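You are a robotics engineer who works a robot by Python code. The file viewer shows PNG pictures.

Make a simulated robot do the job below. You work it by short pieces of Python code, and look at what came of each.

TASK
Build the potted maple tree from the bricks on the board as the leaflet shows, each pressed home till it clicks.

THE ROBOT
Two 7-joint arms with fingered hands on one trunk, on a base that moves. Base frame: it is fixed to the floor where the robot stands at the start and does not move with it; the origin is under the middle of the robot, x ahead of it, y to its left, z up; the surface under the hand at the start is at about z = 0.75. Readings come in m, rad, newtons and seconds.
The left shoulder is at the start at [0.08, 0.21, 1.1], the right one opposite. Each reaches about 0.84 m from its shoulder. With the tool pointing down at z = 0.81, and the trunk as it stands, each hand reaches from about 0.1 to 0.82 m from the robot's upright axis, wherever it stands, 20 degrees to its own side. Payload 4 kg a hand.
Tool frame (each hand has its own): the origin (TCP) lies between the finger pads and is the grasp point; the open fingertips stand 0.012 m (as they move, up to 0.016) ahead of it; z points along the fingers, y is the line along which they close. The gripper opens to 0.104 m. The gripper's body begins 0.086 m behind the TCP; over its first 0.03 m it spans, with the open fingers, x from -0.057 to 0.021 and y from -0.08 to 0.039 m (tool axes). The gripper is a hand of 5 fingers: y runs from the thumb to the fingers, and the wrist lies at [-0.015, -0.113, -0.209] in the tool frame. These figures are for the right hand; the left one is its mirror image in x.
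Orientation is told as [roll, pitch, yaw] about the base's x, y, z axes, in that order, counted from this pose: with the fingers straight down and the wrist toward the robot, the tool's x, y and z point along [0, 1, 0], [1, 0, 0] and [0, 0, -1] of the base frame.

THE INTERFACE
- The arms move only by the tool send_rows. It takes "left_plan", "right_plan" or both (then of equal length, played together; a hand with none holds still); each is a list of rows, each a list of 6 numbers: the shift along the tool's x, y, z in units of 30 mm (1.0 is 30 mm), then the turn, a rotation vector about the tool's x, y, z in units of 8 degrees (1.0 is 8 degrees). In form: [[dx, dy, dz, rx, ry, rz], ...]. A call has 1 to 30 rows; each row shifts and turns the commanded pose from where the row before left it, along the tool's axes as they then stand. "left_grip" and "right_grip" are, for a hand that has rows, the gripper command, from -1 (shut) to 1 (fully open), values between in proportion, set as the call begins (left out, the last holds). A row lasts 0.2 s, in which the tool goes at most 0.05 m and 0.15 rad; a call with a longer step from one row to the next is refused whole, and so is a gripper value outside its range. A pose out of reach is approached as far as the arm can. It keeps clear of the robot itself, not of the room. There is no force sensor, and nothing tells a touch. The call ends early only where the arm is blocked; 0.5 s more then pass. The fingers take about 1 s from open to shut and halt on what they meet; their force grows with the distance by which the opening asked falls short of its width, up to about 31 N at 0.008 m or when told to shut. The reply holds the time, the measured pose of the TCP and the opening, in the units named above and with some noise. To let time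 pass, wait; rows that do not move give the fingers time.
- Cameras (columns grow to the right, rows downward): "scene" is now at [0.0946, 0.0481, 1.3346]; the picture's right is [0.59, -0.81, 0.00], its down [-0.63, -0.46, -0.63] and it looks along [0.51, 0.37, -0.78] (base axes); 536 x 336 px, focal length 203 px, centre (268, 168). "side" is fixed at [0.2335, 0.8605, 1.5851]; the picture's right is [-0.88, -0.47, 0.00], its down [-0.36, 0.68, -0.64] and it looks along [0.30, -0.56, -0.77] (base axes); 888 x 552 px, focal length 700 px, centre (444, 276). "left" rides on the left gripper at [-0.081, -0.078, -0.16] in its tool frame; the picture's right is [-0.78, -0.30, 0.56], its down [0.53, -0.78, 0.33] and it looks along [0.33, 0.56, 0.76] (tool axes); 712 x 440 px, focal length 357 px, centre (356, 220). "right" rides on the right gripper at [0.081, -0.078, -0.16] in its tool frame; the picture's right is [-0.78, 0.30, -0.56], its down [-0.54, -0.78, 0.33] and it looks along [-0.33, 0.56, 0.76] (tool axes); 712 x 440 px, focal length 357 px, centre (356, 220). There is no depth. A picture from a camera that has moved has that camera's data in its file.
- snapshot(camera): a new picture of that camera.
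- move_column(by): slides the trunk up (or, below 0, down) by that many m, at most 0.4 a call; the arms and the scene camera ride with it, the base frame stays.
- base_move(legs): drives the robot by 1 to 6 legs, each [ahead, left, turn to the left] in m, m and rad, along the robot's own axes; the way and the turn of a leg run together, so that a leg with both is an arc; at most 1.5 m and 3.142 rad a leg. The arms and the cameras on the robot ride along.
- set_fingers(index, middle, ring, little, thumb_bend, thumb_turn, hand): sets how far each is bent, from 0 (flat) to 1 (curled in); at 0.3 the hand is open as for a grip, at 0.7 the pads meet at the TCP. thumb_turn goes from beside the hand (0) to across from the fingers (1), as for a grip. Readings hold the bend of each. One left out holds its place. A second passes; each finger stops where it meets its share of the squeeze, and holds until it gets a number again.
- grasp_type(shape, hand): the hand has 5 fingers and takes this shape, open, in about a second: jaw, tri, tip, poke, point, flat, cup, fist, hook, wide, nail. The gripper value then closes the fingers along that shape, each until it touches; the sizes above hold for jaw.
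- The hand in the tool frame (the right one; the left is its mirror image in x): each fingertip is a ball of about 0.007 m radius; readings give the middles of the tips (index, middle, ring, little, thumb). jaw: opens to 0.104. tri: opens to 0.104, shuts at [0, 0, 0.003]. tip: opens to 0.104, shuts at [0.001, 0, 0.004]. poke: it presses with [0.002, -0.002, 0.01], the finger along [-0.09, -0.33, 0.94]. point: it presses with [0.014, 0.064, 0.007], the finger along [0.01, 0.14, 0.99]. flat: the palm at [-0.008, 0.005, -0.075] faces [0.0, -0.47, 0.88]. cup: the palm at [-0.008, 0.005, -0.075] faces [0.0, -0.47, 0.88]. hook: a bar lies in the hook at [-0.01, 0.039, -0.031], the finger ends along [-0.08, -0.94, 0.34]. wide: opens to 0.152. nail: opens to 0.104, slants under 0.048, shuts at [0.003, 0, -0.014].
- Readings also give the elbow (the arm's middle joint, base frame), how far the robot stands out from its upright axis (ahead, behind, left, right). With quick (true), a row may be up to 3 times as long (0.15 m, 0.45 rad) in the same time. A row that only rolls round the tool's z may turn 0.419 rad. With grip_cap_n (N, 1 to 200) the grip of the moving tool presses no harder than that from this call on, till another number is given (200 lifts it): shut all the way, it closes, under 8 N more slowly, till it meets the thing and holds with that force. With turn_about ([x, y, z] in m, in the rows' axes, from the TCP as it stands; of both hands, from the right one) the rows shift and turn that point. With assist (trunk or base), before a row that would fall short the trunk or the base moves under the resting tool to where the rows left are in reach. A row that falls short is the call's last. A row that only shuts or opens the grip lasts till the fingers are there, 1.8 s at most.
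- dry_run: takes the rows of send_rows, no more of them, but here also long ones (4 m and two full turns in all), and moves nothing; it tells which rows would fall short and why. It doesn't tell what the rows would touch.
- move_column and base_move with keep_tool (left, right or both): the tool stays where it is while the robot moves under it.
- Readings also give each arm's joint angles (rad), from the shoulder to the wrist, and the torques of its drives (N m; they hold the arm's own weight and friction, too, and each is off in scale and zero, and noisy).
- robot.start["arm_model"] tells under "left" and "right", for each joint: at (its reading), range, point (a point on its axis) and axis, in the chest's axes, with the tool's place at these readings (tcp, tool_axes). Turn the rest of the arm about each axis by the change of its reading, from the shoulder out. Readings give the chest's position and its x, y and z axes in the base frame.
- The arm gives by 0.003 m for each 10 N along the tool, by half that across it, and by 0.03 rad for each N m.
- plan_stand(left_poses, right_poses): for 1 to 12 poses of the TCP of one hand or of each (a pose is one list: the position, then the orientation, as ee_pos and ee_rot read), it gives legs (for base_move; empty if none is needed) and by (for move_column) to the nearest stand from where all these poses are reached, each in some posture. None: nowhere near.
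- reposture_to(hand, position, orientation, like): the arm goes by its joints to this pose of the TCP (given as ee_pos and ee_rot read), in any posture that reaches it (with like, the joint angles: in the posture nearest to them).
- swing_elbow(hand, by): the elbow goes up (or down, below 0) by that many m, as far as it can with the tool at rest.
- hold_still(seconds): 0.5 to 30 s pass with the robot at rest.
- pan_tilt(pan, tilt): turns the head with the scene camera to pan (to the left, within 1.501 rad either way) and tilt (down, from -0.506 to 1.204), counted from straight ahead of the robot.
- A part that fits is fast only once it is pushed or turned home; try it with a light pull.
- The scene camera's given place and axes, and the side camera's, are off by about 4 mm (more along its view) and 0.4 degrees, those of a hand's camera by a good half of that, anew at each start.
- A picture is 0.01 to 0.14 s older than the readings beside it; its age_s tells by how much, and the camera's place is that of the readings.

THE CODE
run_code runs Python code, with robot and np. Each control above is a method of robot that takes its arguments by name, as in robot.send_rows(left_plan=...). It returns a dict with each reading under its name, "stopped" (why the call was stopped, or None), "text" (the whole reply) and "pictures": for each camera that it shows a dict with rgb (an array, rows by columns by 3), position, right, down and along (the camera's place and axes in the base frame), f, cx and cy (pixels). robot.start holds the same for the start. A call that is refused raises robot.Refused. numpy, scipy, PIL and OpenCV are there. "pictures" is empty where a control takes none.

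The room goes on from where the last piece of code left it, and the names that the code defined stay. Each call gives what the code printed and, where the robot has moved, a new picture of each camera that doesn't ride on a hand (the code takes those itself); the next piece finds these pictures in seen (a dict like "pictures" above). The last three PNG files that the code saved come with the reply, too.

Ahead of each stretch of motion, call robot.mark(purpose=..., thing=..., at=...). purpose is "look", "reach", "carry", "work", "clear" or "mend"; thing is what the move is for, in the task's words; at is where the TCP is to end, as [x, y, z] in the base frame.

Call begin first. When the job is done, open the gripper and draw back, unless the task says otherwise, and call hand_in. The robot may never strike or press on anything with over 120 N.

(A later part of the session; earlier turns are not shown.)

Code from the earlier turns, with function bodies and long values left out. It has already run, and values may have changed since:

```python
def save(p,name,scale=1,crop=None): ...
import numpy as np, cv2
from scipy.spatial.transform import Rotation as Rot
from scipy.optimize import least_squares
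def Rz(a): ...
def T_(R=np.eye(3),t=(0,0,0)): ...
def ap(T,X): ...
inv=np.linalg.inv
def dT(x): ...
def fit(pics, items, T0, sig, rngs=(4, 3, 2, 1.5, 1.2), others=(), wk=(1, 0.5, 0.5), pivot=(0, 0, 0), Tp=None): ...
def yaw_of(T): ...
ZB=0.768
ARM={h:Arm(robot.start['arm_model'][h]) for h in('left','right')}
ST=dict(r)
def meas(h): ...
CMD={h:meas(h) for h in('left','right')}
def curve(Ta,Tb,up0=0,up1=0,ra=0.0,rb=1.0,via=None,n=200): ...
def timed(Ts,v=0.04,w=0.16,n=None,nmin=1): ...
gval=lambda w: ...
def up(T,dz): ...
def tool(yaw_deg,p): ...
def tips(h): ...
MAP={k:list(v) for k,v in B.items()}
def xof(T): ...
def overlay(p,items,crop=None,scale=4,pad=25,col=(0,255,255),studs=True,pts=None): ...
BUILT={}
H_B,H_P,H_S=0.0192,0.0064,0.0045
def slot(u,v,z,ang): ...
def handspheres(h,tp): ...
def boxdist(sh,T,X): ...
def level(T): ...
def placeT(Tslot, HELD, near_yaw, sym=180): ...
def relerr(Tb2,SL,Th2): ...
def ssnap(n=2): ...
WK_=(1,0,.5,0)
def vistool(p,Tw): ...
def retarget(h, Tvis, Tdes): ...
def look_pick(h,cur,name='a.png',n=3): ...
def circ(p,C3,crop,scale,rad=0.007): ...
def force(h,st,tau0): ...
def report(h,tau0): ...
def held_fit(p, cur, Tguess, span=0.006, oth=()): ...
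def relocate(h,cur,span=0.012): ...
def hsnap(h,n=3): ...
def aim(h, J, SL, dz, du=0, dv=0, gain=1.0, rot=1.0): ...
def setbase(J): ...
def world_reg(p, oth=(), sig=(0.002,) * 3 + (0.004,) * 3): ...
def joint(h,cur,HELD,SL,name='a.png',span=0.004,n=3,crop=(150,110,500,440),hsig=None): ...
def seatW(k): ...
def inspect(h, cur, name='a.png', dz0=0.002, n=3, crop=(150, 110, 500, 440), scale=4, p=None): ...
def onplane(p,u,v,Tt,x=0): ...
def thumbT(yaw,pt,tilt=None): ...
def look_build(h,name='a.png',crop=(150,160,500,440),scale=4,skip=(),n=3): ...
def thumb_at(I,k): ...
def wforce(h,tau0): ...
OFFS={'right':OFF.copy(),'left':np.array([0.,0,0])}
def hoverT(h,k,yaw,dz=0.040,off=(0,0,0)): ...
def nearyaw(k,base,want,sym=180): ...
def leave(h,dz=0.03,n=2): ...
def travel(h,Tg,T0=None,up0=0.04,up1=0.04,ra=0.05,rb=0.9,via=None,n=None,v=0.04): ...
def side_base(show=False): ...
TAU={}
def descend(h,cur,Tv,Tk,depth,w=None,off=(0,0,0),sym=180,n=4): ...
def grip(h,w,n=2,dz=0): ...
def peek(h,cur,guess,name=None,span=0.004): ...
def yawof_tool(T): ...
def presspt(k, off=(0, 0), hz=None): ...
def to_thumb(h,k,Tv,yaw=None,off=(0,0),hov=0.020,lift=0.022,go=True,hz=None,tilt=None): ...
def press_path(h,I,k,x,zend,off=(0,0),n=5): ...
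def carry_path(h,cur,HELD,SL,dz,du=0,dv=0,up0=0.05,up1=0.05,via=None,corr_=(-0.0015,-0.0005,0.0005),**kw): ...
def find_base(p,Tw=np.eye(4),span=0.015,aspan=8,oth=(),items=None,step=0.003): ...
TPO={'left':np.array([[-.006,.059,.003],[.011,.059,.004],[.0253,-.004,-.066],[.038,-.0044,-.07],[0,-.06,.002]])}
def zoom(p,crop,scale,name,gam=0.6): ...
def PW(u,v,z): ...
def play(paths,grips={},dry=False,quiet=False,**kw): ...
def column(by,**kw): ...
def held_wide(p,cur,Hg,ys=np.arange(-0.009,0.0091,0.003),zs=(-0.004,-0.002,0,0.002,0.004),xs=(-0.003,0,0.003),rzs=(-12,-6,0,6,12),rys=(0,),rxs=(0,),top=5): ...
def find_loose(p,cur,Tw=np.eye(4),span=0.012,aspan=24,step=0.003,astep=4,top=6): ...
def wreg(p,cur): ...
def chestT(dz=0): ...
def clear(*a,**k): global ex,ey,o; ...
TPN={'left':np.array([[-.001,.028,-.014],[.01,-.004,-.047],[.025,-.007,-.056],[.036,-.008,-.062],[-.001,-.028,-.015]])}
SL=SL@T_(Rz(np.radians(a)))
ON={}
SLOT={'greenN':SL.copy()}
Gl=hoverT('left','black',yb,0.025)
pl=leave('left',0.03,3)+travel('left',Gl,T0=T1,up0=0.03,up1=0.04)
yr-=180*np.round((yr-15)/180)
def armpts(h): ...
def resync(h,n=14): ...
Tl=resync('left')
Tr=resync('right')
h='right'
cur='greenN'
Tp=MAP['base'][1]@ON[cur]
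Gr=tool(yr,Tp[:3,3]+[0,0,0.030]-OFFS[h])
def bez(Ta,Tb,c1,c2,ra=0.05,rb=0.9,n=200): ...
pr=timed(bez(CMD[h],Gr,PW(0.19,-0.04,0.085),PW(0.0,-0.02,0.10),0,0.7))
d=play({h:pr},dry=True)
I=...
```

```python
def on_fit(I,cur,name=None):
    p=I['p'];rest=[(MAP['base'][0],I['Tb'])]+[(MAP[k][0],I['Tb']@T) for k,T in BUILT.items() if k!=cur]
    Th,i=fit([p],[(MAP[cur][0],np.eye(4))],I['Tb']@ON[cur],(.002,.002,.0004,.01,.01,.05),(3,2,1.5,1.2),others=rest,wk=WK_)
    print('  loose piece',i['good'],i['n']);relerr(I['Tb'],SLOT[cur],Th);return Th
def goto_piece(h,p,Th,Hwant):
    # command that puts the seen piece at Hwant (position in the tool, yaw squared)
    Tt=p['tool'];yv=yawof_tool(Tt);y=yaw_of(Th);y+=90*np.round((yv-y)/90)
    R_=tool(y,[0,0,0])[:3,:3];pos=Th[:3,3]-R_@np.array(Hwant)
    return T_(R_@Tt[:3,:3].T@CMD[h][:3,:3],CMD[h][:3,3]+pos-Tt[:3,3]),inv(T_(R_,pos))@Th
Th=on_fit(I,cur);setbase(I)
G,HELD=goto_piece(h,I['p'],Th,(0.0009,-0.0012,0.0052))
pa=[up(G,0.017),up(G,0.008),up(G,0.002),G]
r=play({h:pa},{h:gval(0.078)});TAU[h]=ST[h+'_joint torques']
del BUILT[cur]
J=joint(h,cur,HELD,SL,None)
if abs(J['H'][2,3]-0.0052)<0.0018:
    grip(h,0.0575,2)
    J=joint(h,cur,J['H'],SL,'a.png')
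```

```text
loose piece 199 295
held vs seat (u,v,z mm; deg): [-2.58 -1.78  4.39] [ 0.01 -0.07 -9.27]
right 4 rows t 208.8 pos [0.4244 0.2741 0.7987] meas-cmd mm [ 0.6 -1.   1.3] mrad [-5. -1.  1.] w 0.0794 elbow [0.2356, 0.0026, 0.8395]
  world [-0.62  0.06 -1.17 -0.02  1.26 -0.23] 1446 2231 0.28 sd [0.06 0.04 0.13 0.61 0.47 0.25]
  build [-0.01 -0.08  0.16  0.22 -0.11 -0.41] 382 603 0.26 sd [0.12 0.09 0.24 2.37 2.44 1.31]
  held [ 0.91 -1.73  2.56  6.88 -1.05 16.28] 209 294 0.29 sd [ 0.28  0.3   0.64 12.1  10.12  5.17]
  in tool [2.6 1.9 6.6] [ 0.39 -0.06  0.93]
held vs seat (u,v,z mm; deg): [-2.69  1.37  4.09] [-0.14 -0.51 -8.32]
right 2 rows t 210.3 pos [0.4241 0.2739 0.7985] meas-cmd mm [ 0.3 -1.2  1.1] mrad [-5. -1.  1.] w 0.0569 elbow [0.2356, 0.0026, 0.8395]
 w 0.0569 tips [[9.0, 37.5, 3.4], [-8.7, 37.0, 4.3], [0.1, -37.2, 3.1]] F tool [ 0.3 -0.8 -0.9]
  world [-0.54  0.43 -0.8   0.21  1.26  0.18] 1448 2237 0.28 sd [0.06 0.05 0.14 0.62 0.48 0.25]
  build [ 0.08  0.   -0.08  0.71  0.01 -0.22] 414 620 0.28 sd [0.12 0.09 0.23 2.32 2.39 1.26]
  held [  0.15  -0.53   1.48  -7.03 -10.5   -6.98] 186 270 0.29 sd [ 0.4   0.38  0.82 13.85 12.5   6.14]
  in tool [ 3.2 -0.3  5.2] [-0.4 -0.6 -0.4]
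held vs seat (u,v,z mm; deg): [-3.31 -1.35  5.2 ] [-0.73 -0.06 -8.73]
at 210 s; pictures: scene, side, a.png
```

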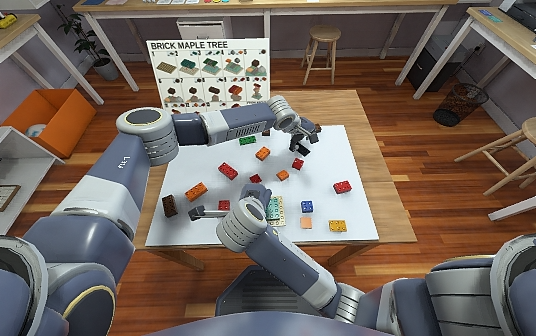

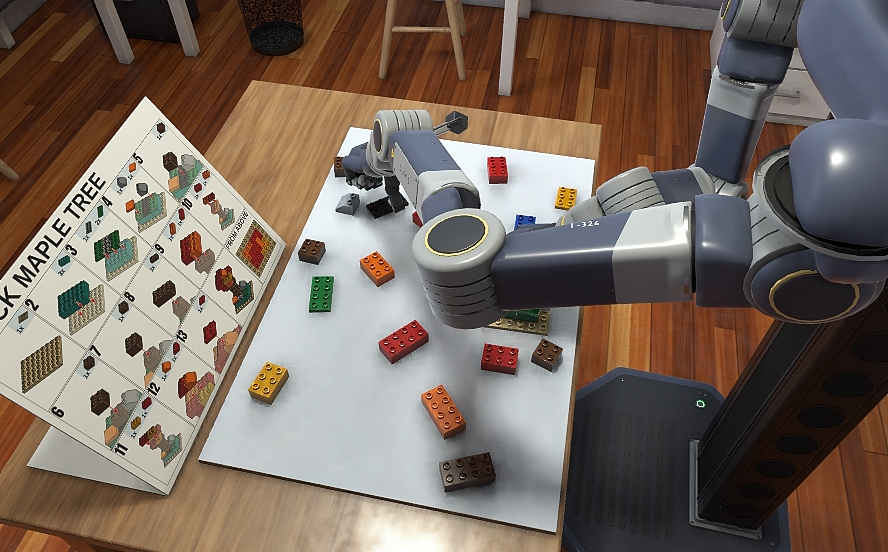

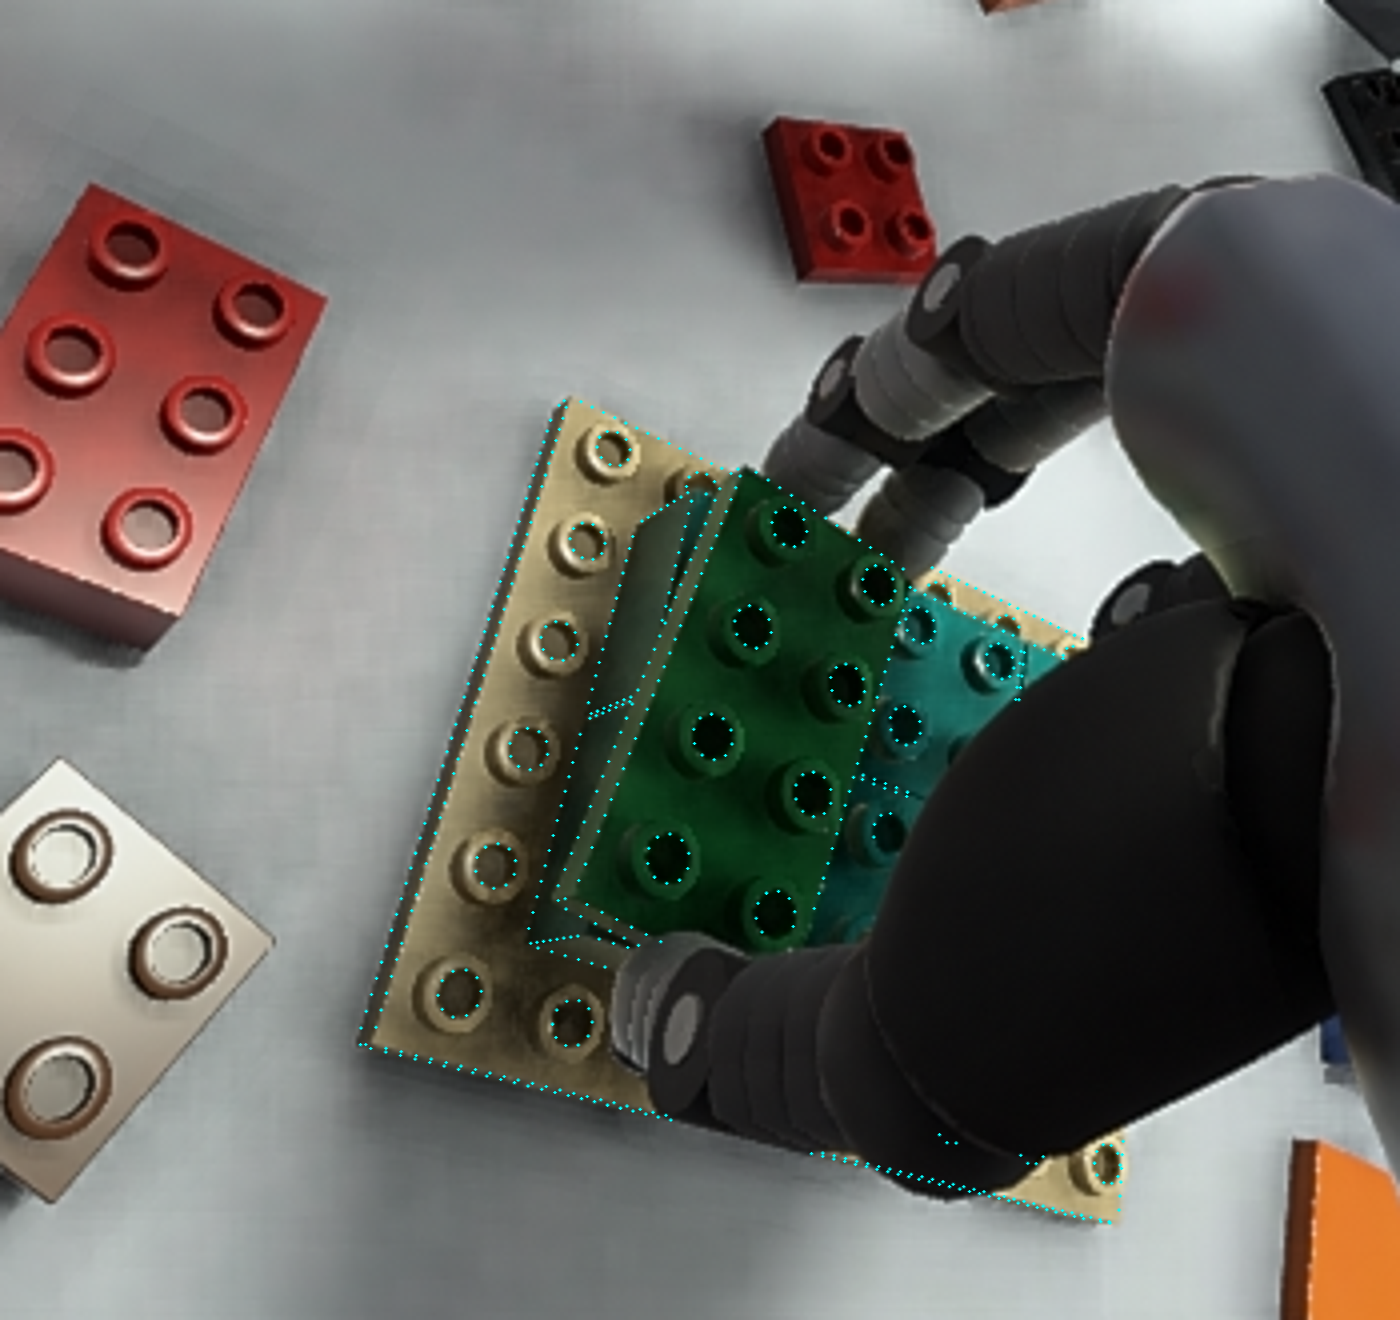

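```python
G=aim(h,J,SL,0.006);pa=timed(curve(CMD[h],G,n=20),n=3)
r=play({h:pa});TAU[h]=ST[h+'_joint torques']
J=joint(h,cur,J['H'],SL,'a.png',crop=(200,180,440,420))
```

```text
right 3 rows t 211.4 pos [0.4267 0.2727 0.801 ] meas-cmd mm [0.2 0.2 2.9] mrad [-2. -0.  4.] w 0.0598 elbow [0.2421, -0.0139, 0.8393]
  world [ 0.03  0.92  0.44  1.24 -0.6   0.71] 1422 2125 0.28 sd [0.06 0.05 0.16 0.72 0.53 0.28]
  build [ 0.   -0.07  0.08  0.06  1.26 -0.53] 453 692 0.26 sd [0.1  0.09 0.22 2.32 2.22 1.28]
  held [  0.75  -0.42   0.5  -12.12  -3.    -0.32] 181 268 0.26 sd [ 0.38  0.36  0.77 13.31 11.98  5.78]
  in tool [ 3.6 -1.1  4.7] [-0.69 -0.17 -0.02]
held vs seat (u,v,z mm; deg): [-0.83 -0.03  6.88] [-0.15  0.86  0.18]
at 211 s; pictures: scene, side, a.png
```

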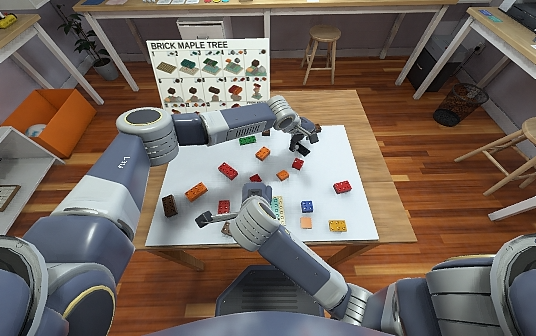

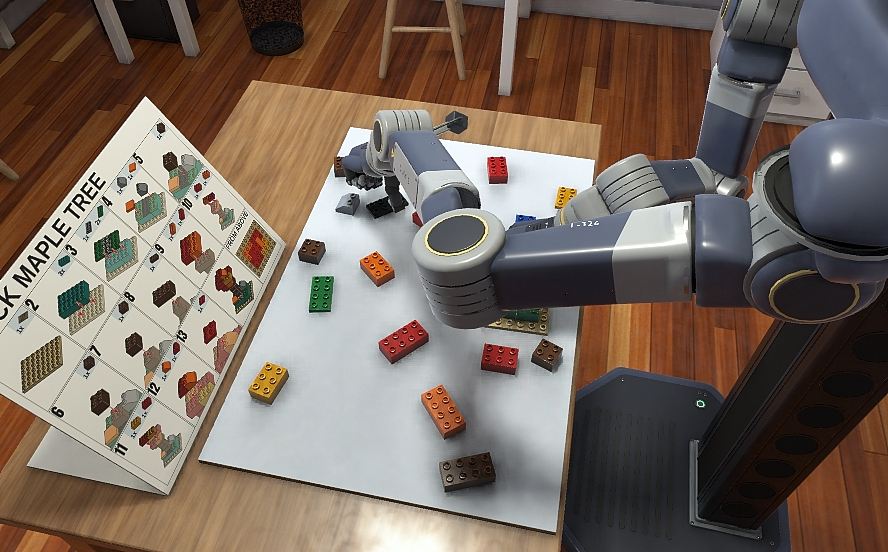

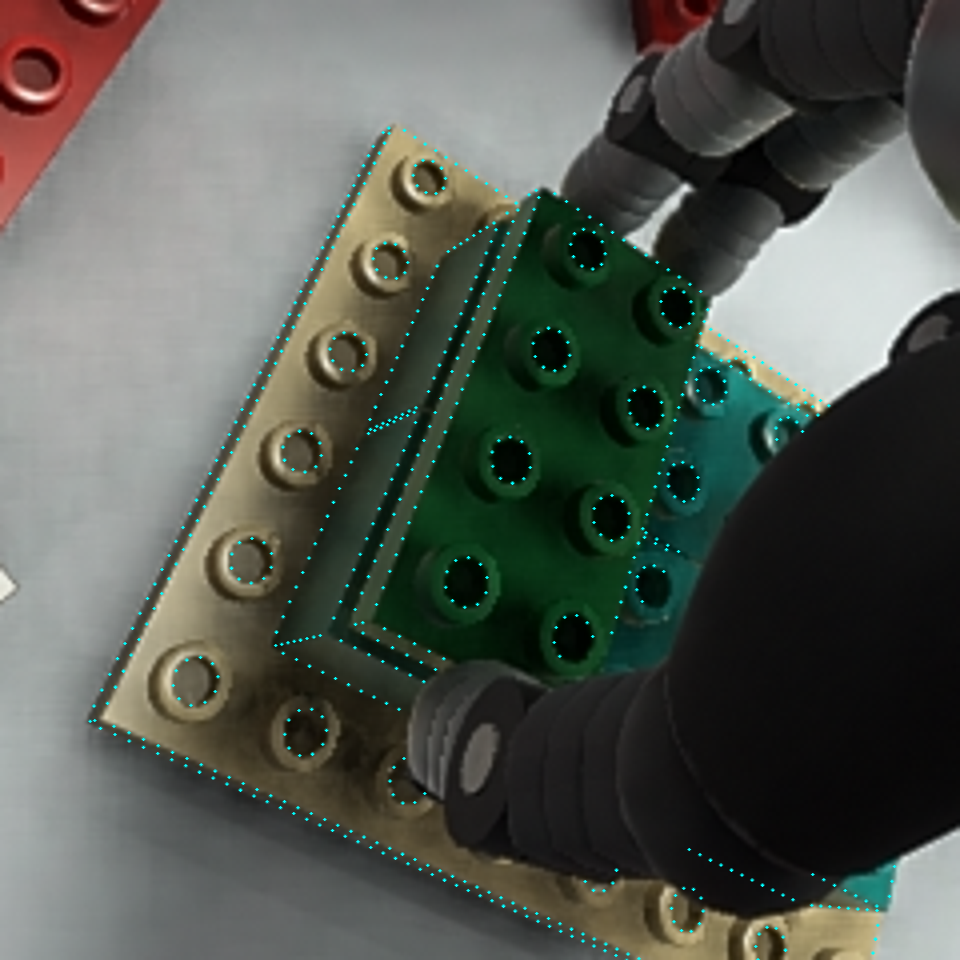

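```python
pa=[aim(h,J,SL,0.006,-0.0004,-0.0004,rot=0.5),aim(h,J,SL,0.004,-0.0004,-0.0004,rot=0.5),aim(h,J,SL,0.002,-0.0004,-0.0004,rot=0.5)]
r=play({h:pa});report(h,TAU[h]);print(wforce(h,TAU[h]))
J=joint(h,cur,J['H'],SL,'a.png',crop=(200,180,440,420))
```

```text
right 3 rows t 212.5 pos [0.4278 0.2714 0.7959] meas-cmd mm [ 1.5 -0.7  2.6] mrad [ 1.  2. -4.] w 0.0587 elbow [0.239, -0.0188, 0.8382]
 w 0.0587 tips [[9.0, 37.5, 3.4], [-8.1, 37.5, 4.6], [0.3, -37.2, 3.1]] F tool [ 0.5 -1.3 -2.9]
[-0.5626 -1.3455  2.9143]
  world [-0.1  -0.42 -0.24  0.1  -1.19  0.55] 1422 2101 0.28 sd [0.05 0.05 0.17 0.72 0.54 0.28]
  build [ 0.5  -0.16  0.01  0.32  1.28 -3.27] 442 687 0.23 sd [0.1  0.08 0.21 2.27 2.19 1.23]
  held [-0.03 -0.29  0.97 -2.63 -4.57 -1.31] 183 269 0.27 sd [ 0.38  0.36  0.76 13.45 11.95  5.89]
  in tool [ 3.9 -1.   3.7] [-0.15 -0.26 -0.08]
held vs seat (u,v,z mm; deg): [-0.43 -0.43  4.25] [-0.47  0.63 -0.29]
at 213 s; pictures: scene, side, a.png
```

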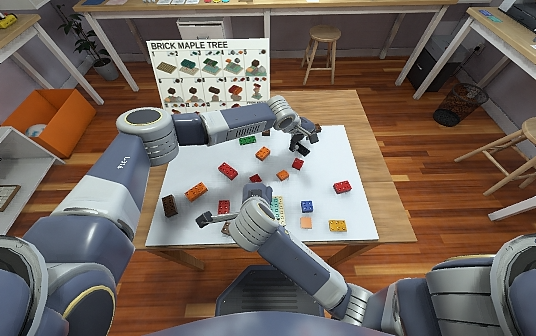

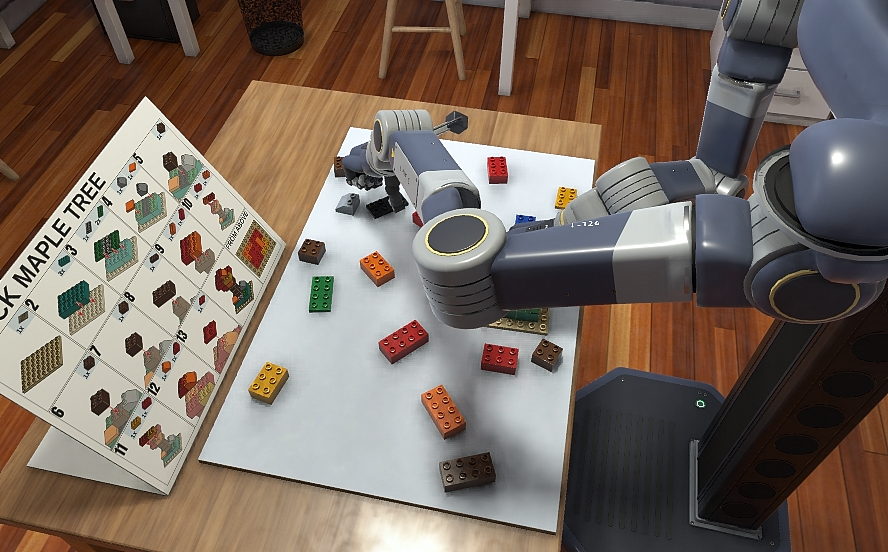

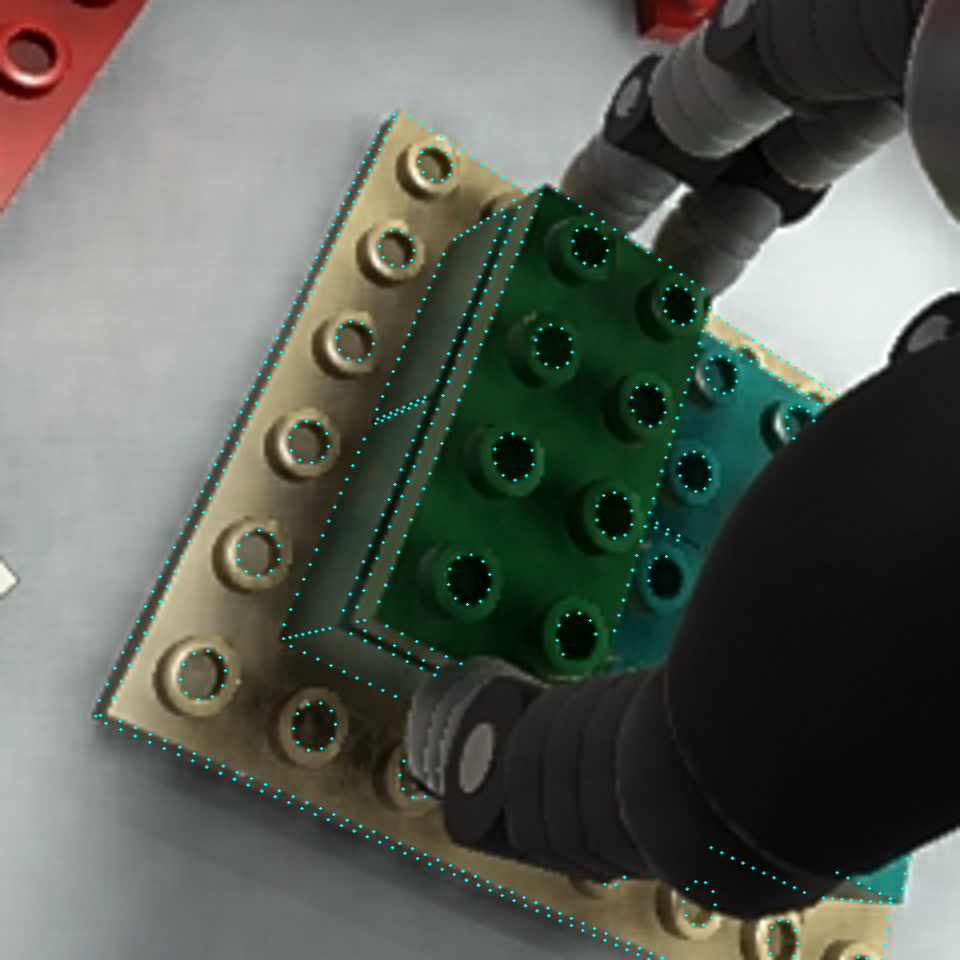

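```python
setbase(J);BUILT[cur]=SL.copy();del ON[cur]
pa=to_thumb(h,cur,J['Tv'],hov=0.022,lift=0.026);c=clear(h,pa[1:],tp=TPO[h]);print(c)
robot.mark(purpose='work',thing='press the green plate home',at=[float(a) for a in up(pa[-1],-0.024)[:3,3]])
r=play({h:pa},{h:1.0});TAU[h]=ST[h+'_joint torques']
I=inspect(h,cur,'a.png',dz0=0.003,crop=(150,220,430,440));x=thumb_at(I,cur)
```

```text
[(9.7, 'greenN', 6.0), (16.0, 'tealC', 6.0), (16.1, 'tealB2', 6.0), (16.5, 'base', 0.0)]
right 8 rows t 214.5 pos [0.4793 0.2917 0.8354] meas-cmd mm [ 1.2 -0.6  0.3] mrad [2. 7. 1.] w 0.097 elbow [0.2438, -0.0168, 0.8397]
  world [-0.9  0.4 -0.3  0.  -0.8  0.4] 1152 build [ 0.5 -0.6  0.3  0.   0.4  1.9] 189 284 | brick 81 116 sd [ 0.38 13.06 12.57]
held vs seat (u,v,z mm; deg): [-0.06  0.04  3.59] [0.13 0.05 0.01]
  tcp vs seat [-0.3 58.6 47.1] vis-cmd [2.1 0.9 0.7]
  thumb vs seat [-1.7  2.5 28.5]
at 217 s; pictures: scene, side, a.png
```

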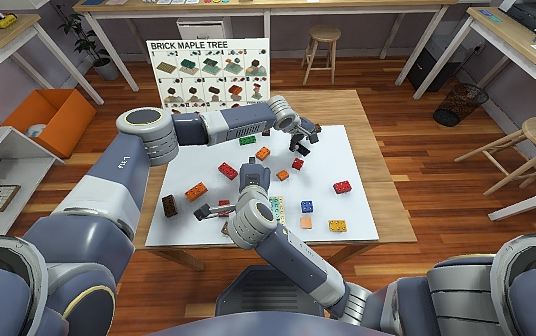

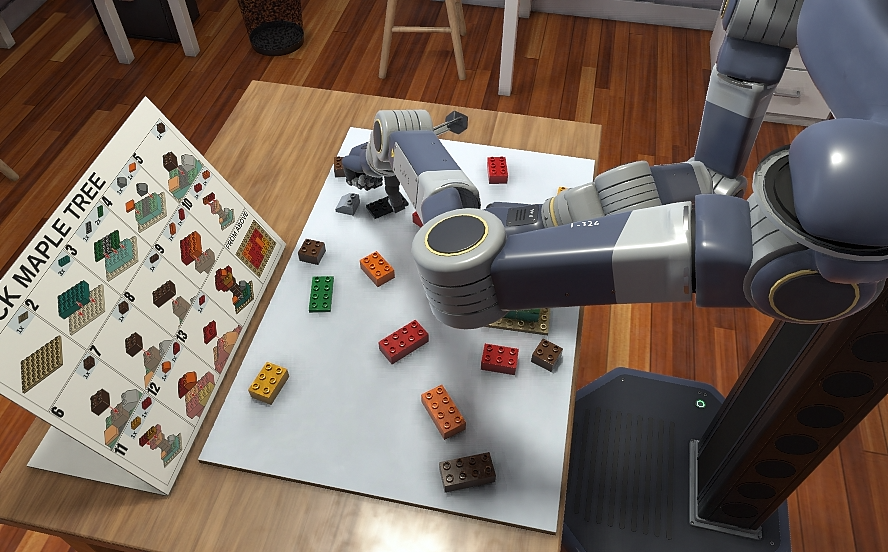

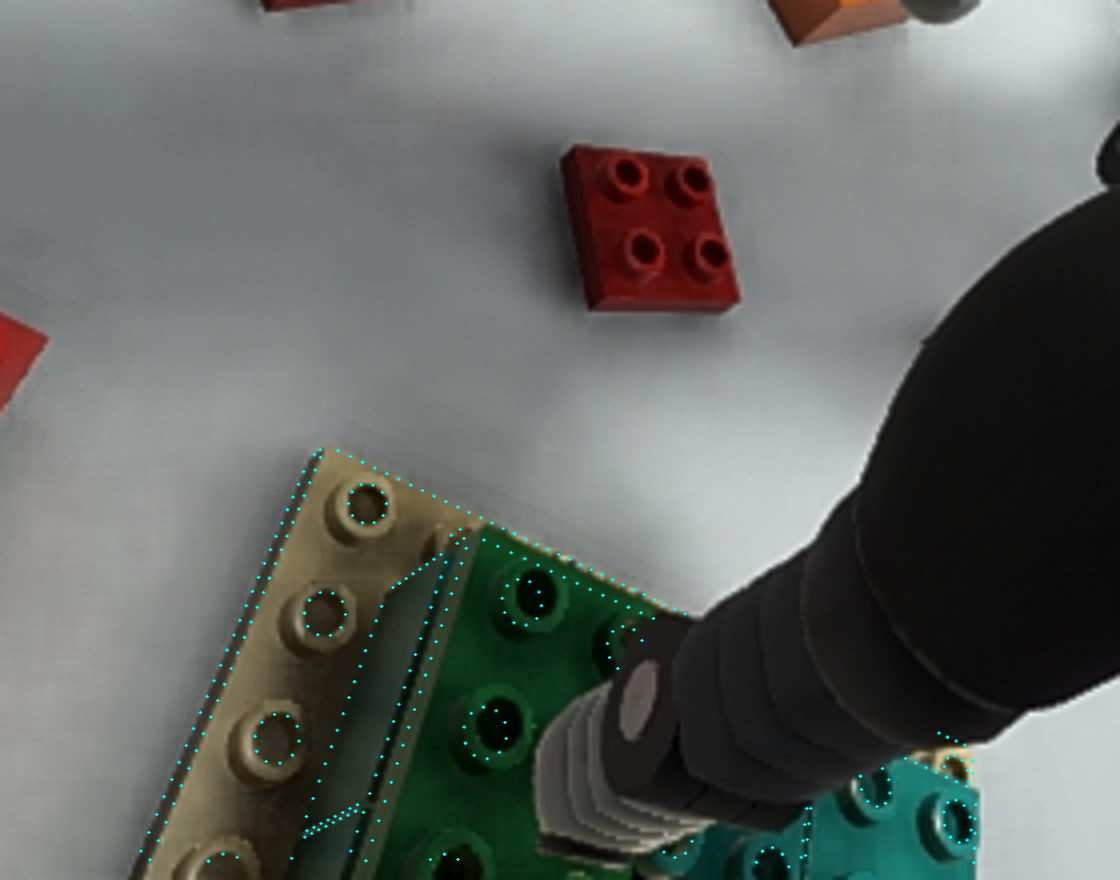

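```python
pa=press_path(h,I,cur,x,-0.0025,off=(0.001,0.001))
r=play({h:pa});report(h,TAU[h]);print(wforce(h,TAU[h]))
I=inspect(h,cur,None,dz0=0.001);x=thumb_at(I,cur);zoom(I['p'],(220,290,380,440),7,'a.png',0.55)
```

```text
right 5 rows t 220.5 pos [0.4775 0.2907 0.8169] meas-cmd mm [-0.1  1.4 12.8] mrad [ 3. 39.  2.] w 0.1007 elbow [0.2425, -0.0238, 0.8363]
 w 0.1007 tips [[8.9, 59.4, 3.8], [-8.7, 59.1, 3.5], [-1.0, -59.3, 1.9]] F tool [ -1.1  -0.2 -29.4]
[ 1.4179 -7.7508 28.3131]
  world [-0.6  0.3  0.8  0.2 -0.2 -1.5] 1065 build [ 0.4 -0.6  0.4  0.3 -0.2  1.4] 212 324 | brick 82 138 sd [ 0.37 12.8  11.8 ]
held vs seat (u,v,z mm; deg): [-0.    0.01  0.12] [-0.04 -0.04 -0.01]
  tcp vs seat [ 0.4 56.8 29.7] vis-cmd [ 1.1  2.8 14.4]
  thumb vs seat [ 0.5 -0.  12.6]
at 221 s; pictures: scene, side, a.png
```

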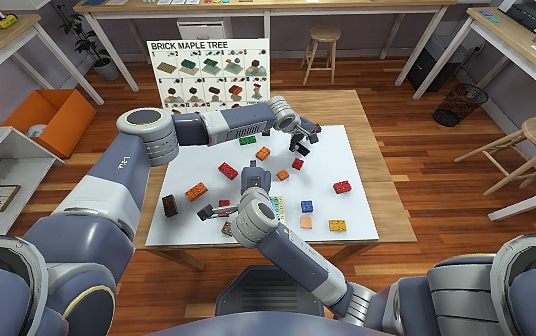

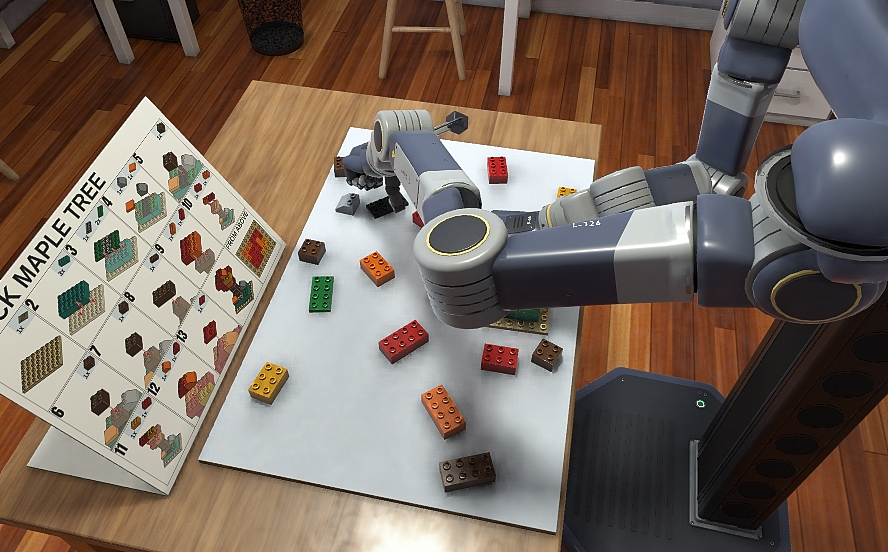

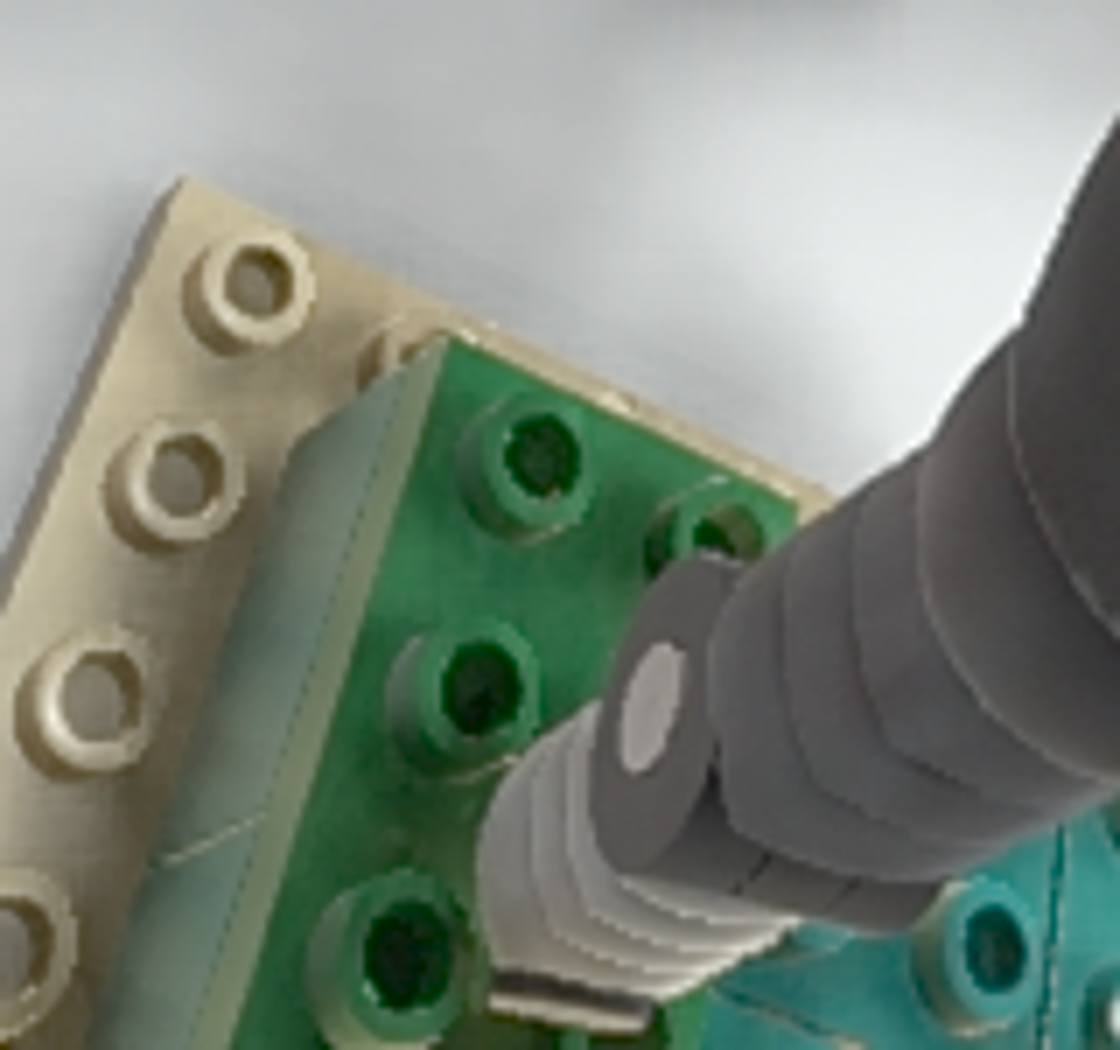

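```python
setbase(I)
T1=up(CMD[h],0.044);PARK=tool(17,PW(0.21,-0.03,0.08))
pr=[up(CMD[h],z) for z in (0.010,0.021,0.033,0.044)]+timed(bez(T1,PARK,T1[:3,3]+[0,0,0.02],PW(0.10,-0.03,0.09),0.1,0.9))
print(len(pr),clear(h,pr[2:]))
robot.mark(purpose='clear',thing='right hand off the pot',at=[float(a) for a in PARK[:3,3]])
r=play({h:pr})
h='left';cur='black'
p,Tv,Tk,_=look_pick(h,cur,'a.png');print(np.round(tips(h)[[0,4]]*1000,1))
```

```text
13 [(12.0, 'greenN', 0.0), (18.3, 'tealB2', 0.0), (18.3, 'tealC', 0.0), (37.3, 'base', 0.0)]
right 13 rows t 223.5 pos [0.4644 0.0613 0.8454] meas-cmd mm [-8.5 25.9  2.7] mrad [ 6. -0.  3.] w 0.0997 elbow [0.2083, -0.1787, 0.877]
!!! ["right hand out of reach, approached as far as the arm can: row 12 (row 12: the arm would meet the robot's body; short by 0.015 m and 0.0 rad)"] None
  resync right 14 [28.   2.  -2.9 -0.4  0.8  0.1] rms 0.29 tips [ 0.1 -0.6 -0.8] [-0.2  0.5  0.1]
world [-0.56  0.86 -0.52  0.78  1.04  1.16] 203 293 0.3
brick [-0.07  0.17  0.02  0.05 -0.22 -0.  ] 163 273 0.19 sd [0.12 0.13 0.19 1.98 1.96 4.75]
vis-cmd [-0.6 -0.4 -1. ] [3.7 4.8 3.4] brick in tool [-3.1 -1.7 20.6]
[[ -1.2  30.4 -13.4]
 [ -0.9 -31.2 -14.1]]
at 224 s; pictures: scene, side, a.png
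```

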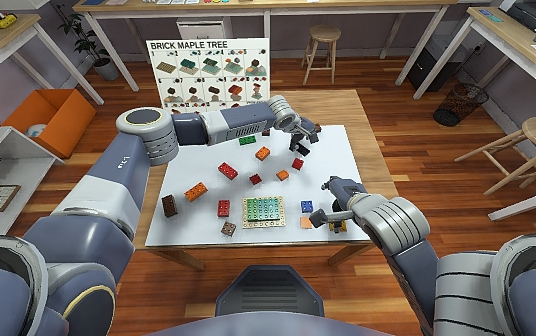

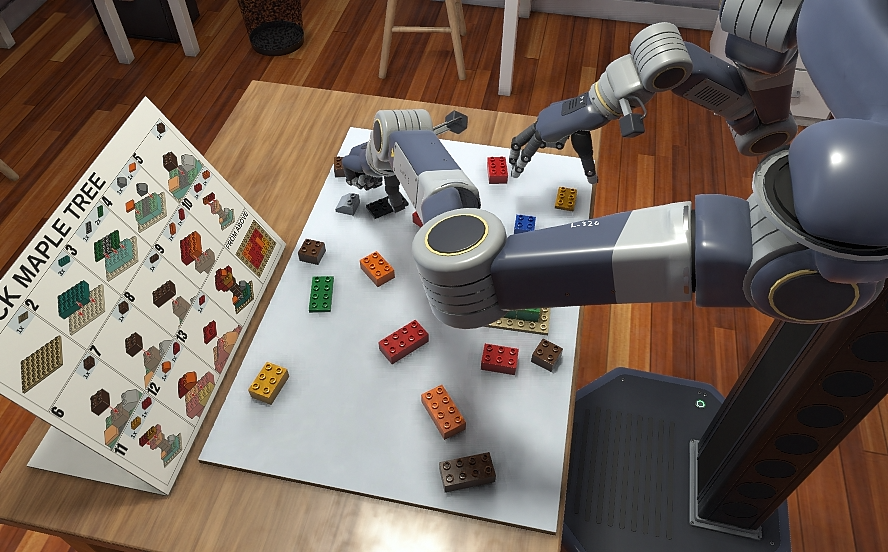

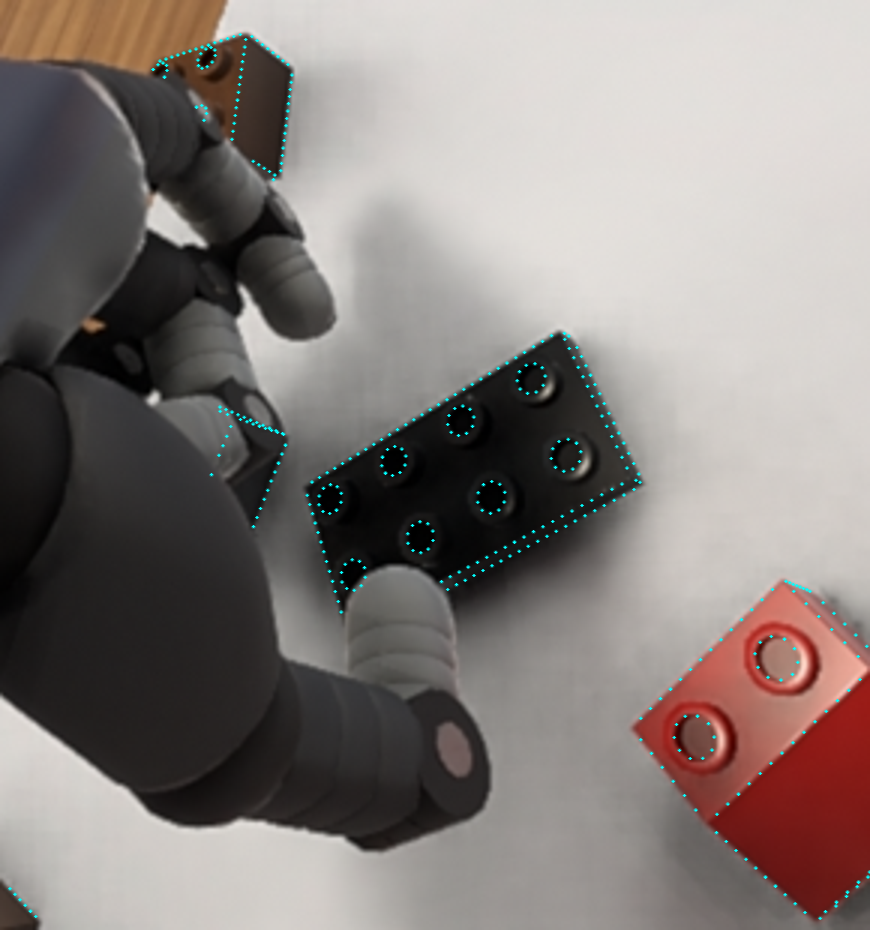

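```python
def nail_down(h,cur,Tv,Tk,depth=-0.0105,dry=False):
    MAP[cur][1]=level(Tk);yv=yawof_tool(Tv);y=yaw_of(Tk);y+=90*np.round((yv-y)/90)
    sx=-1 if h=='left' else 1
    des=tool(y,np.r_[Tk[:2,3],ZB+depth]);des[:3,3]-=des[:3,:3]@np.array([0.0016*sx,-0.0013,0]);G=retarget(h,Tv,des)
    H=CMD[h][2,3]-G[2,3];pa=[up(G,H*f) for f in (0.72,0.42,0.18,0.05,0)]
    print(clear(h,pa,tp=TPN[h],skip=(cur,)));return pa,inv(des)@MAP[cur][1]
pa,HELD=nail_down(h,cur,Tv,Tk)
d=play({h:pa},dry=True)
```

```text
[(1.1, 'grey', 4.0), (12.6, 'rslope', 4.0), (39.6, 'brownR', 4.0), (64.8, 'oslope', 4.0)]
5 rows every row is in reach
left fingertips at the last pose, as now bent (base frame): [[0.733, 0.159, 0.767], [0.709, 0.185, 0.8], [0.714, 0.2, 0.809], [0.719, 0.21, 0.815], [0.681, 0.19, 0.767]]
at 224 s; pictures: scene, side
```

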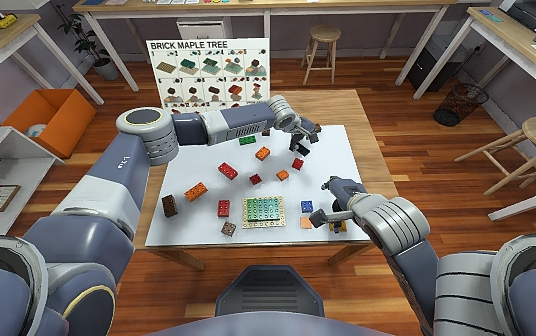

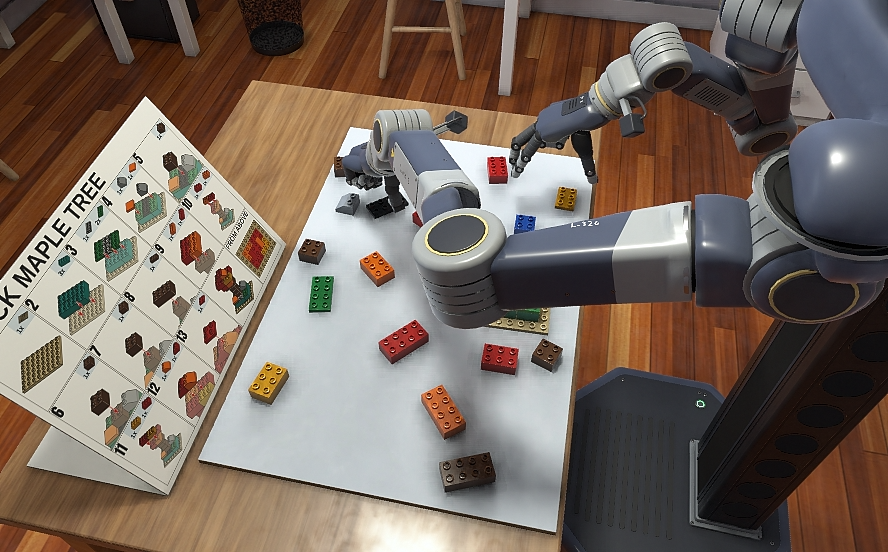

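```python
robot.mark(purpose='reach',thing='black 2x4 plate',at=[float(a) for a in pa[-1][:3,3]])
r=play({h:pa[:3]});TAU[h]=ST[h+'_joint torques']
p,Tv,Tk,_=look_pick(h,cur,None)
pa,HELD=nail_down(h,cur,Tv,Tk);pa=[pa[1],pa[-1]]
r=play({h:pa});report(h,TAU[h])
p,Tv,Hn=peek(h,cur,HELD,'a.png')
```

```text
left 3 rows t 225.3 pos [0.7089 0.1755 0.7584] meas-cmd mm [ 1.4  0.5 -0.4] mrad [ 1. -2.  0.] w 0.045 elbow [0.4171, 0.4571, 1.0449]
world [-0.71 -0.78  0.2   0.25  1.8   0.24] 169 246 0.27
brick [-0.   -0.09 -0.02  0.05 -0.07 -1.72] 157 268 0.26 sd [0.12 0.13 0.19 1.97 1.98 5.04]
vis-cmd [ 0.7  0.1 -0.6] [ 1.5 -2.  -0.9] brick in tool [-2.7 -1.9 -4.5]
[(0.5, 'grey', 4.0), (11.3, 'rslope', 4.0), (39.9, 'brownR', 4.0), (64.1, 'oslope', 4.0)]
left 2 rows t 226.4 pos [0.707  0.1755 0.753 ] meas-cmd mm [0.6 1.2 0.2] mrad [-4.  3. -3.] w 0.0453 elbow [0.4145, 0.4605, 1.0408]
 w 0.0453 tips [[-1.2, 30.4, -13.4], [9.0, -4.3, -47.6], [-0.9, -31.2, -14.1]] F tool [ 0.1 -0.5 -2. ]
 in tool [-2.1  0.2 -8.9] over board -1.2 tilt [ 0.1 -0.8] 140 249 tcp over board -10.1
at 226 s; pictures: scene, side, a.png
```

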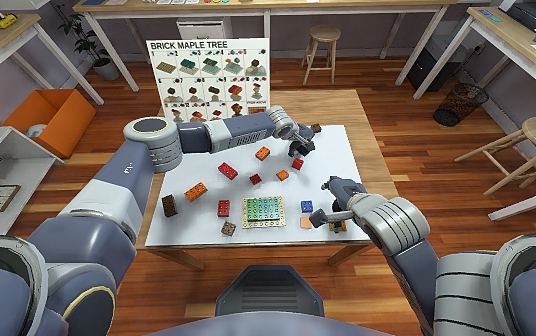

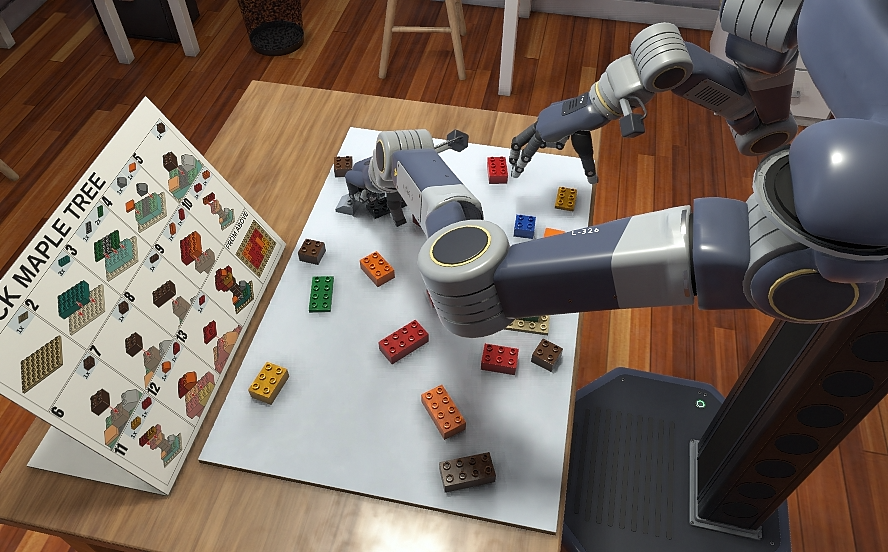

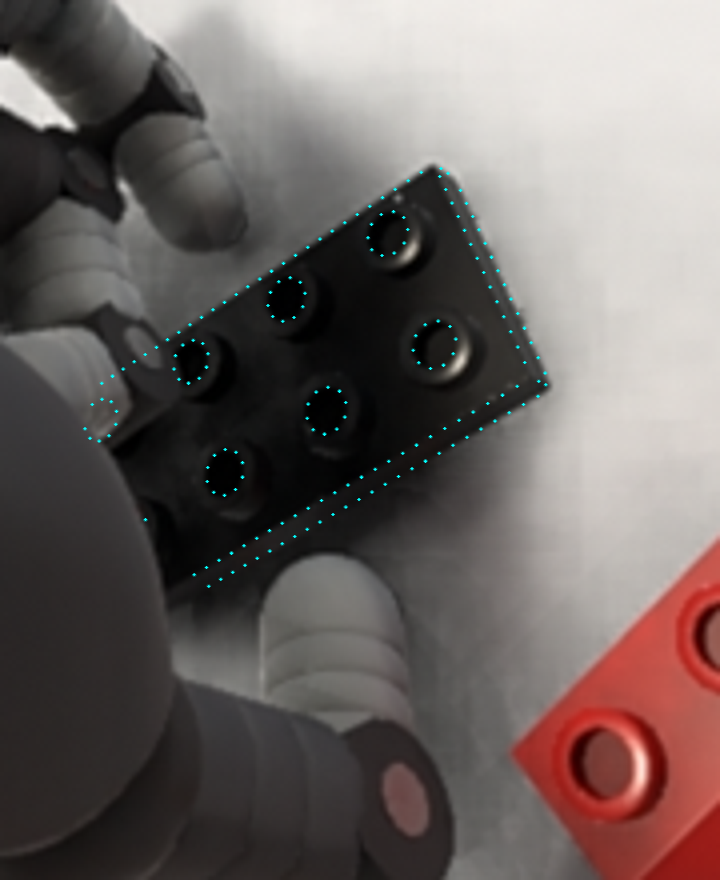

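```python
r=play({h:[up(CMD[h],-0.0012)]*2},{h:gval(0.0255)});report(h,TAU[h])
p,Tv,Hn=peek(h,cur,Hn,None)
SL=slot(4,3,H_P+H_B,90);Tt,a=placeT(MAP['base'][1]@SL,Hn,-75);SL=SL@T_(Rz(np.radians(a)))
robot.mark(purpose='carry',thing='black 2x4 plate',at=[float(a) for a in Tt[:3,3]])
r=play({h:leave(h,0.016,2)});report(h,TAU[h])
p=hsnap(h,4);Hg=Hn.copy();Hg[:3,3]=[-0.0015,-0.002,-0.0065]
H3=held_wide(p,cur,Hg,ys=(-.002,0,.002),zs=(-.002,0,.002,.006),xs=(-.002,0,.002),rzs=(-4,0,4),rys=(-6,0,6),rxs=(-6,0,6),top=8)
save(overlay(p,[(MAP[cur][0],p['tool']@H3)],(280,200,450,360),6),'b.png')
```

```text
left 2 rows t 227.2 pos [0.7077 0.1766 0.7524] meas-cmd mm [1.3 2.3 0.8] mrad [-4.  3. -3.] w 0.032 elbow [0.4145, 0.4605, 1.0408]
 w 0.032 tips [[-1.3, 22.0, -14.2], [9.0, -4.3, -47.6], [-1.9, -23.4, -14.7]] F tool [ 0.7 -0.2 -3.3]
 in tool [-2.7  0.2 -9.6] over board -1.4 tilt [ 0. -1.] 123 226 tcp over board -11.0
left 2 rows t 228.1 pos [0.7071 0.176  0.7683] meas-cmd mm [0.7 1.7 0.7] mrad [-4.  3. -3.] w 0.0257 elbow [0.4175, 0.4605, 1.0514]
 w 0.0257 tips [[-2.7, 20.1, -14.0], [8.1, -2.8, -52.3], [-3.6, -22.0, -15.1]] F tool [ 0.2 -0.3 -0.6]
  wide: in tool [-2.9 -0.3 -6.7] rot vs guess (tool axes) [ 0.1 -0.4 -0.8] 140 222
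at 228 s; pictures: scene, side, b.png
```

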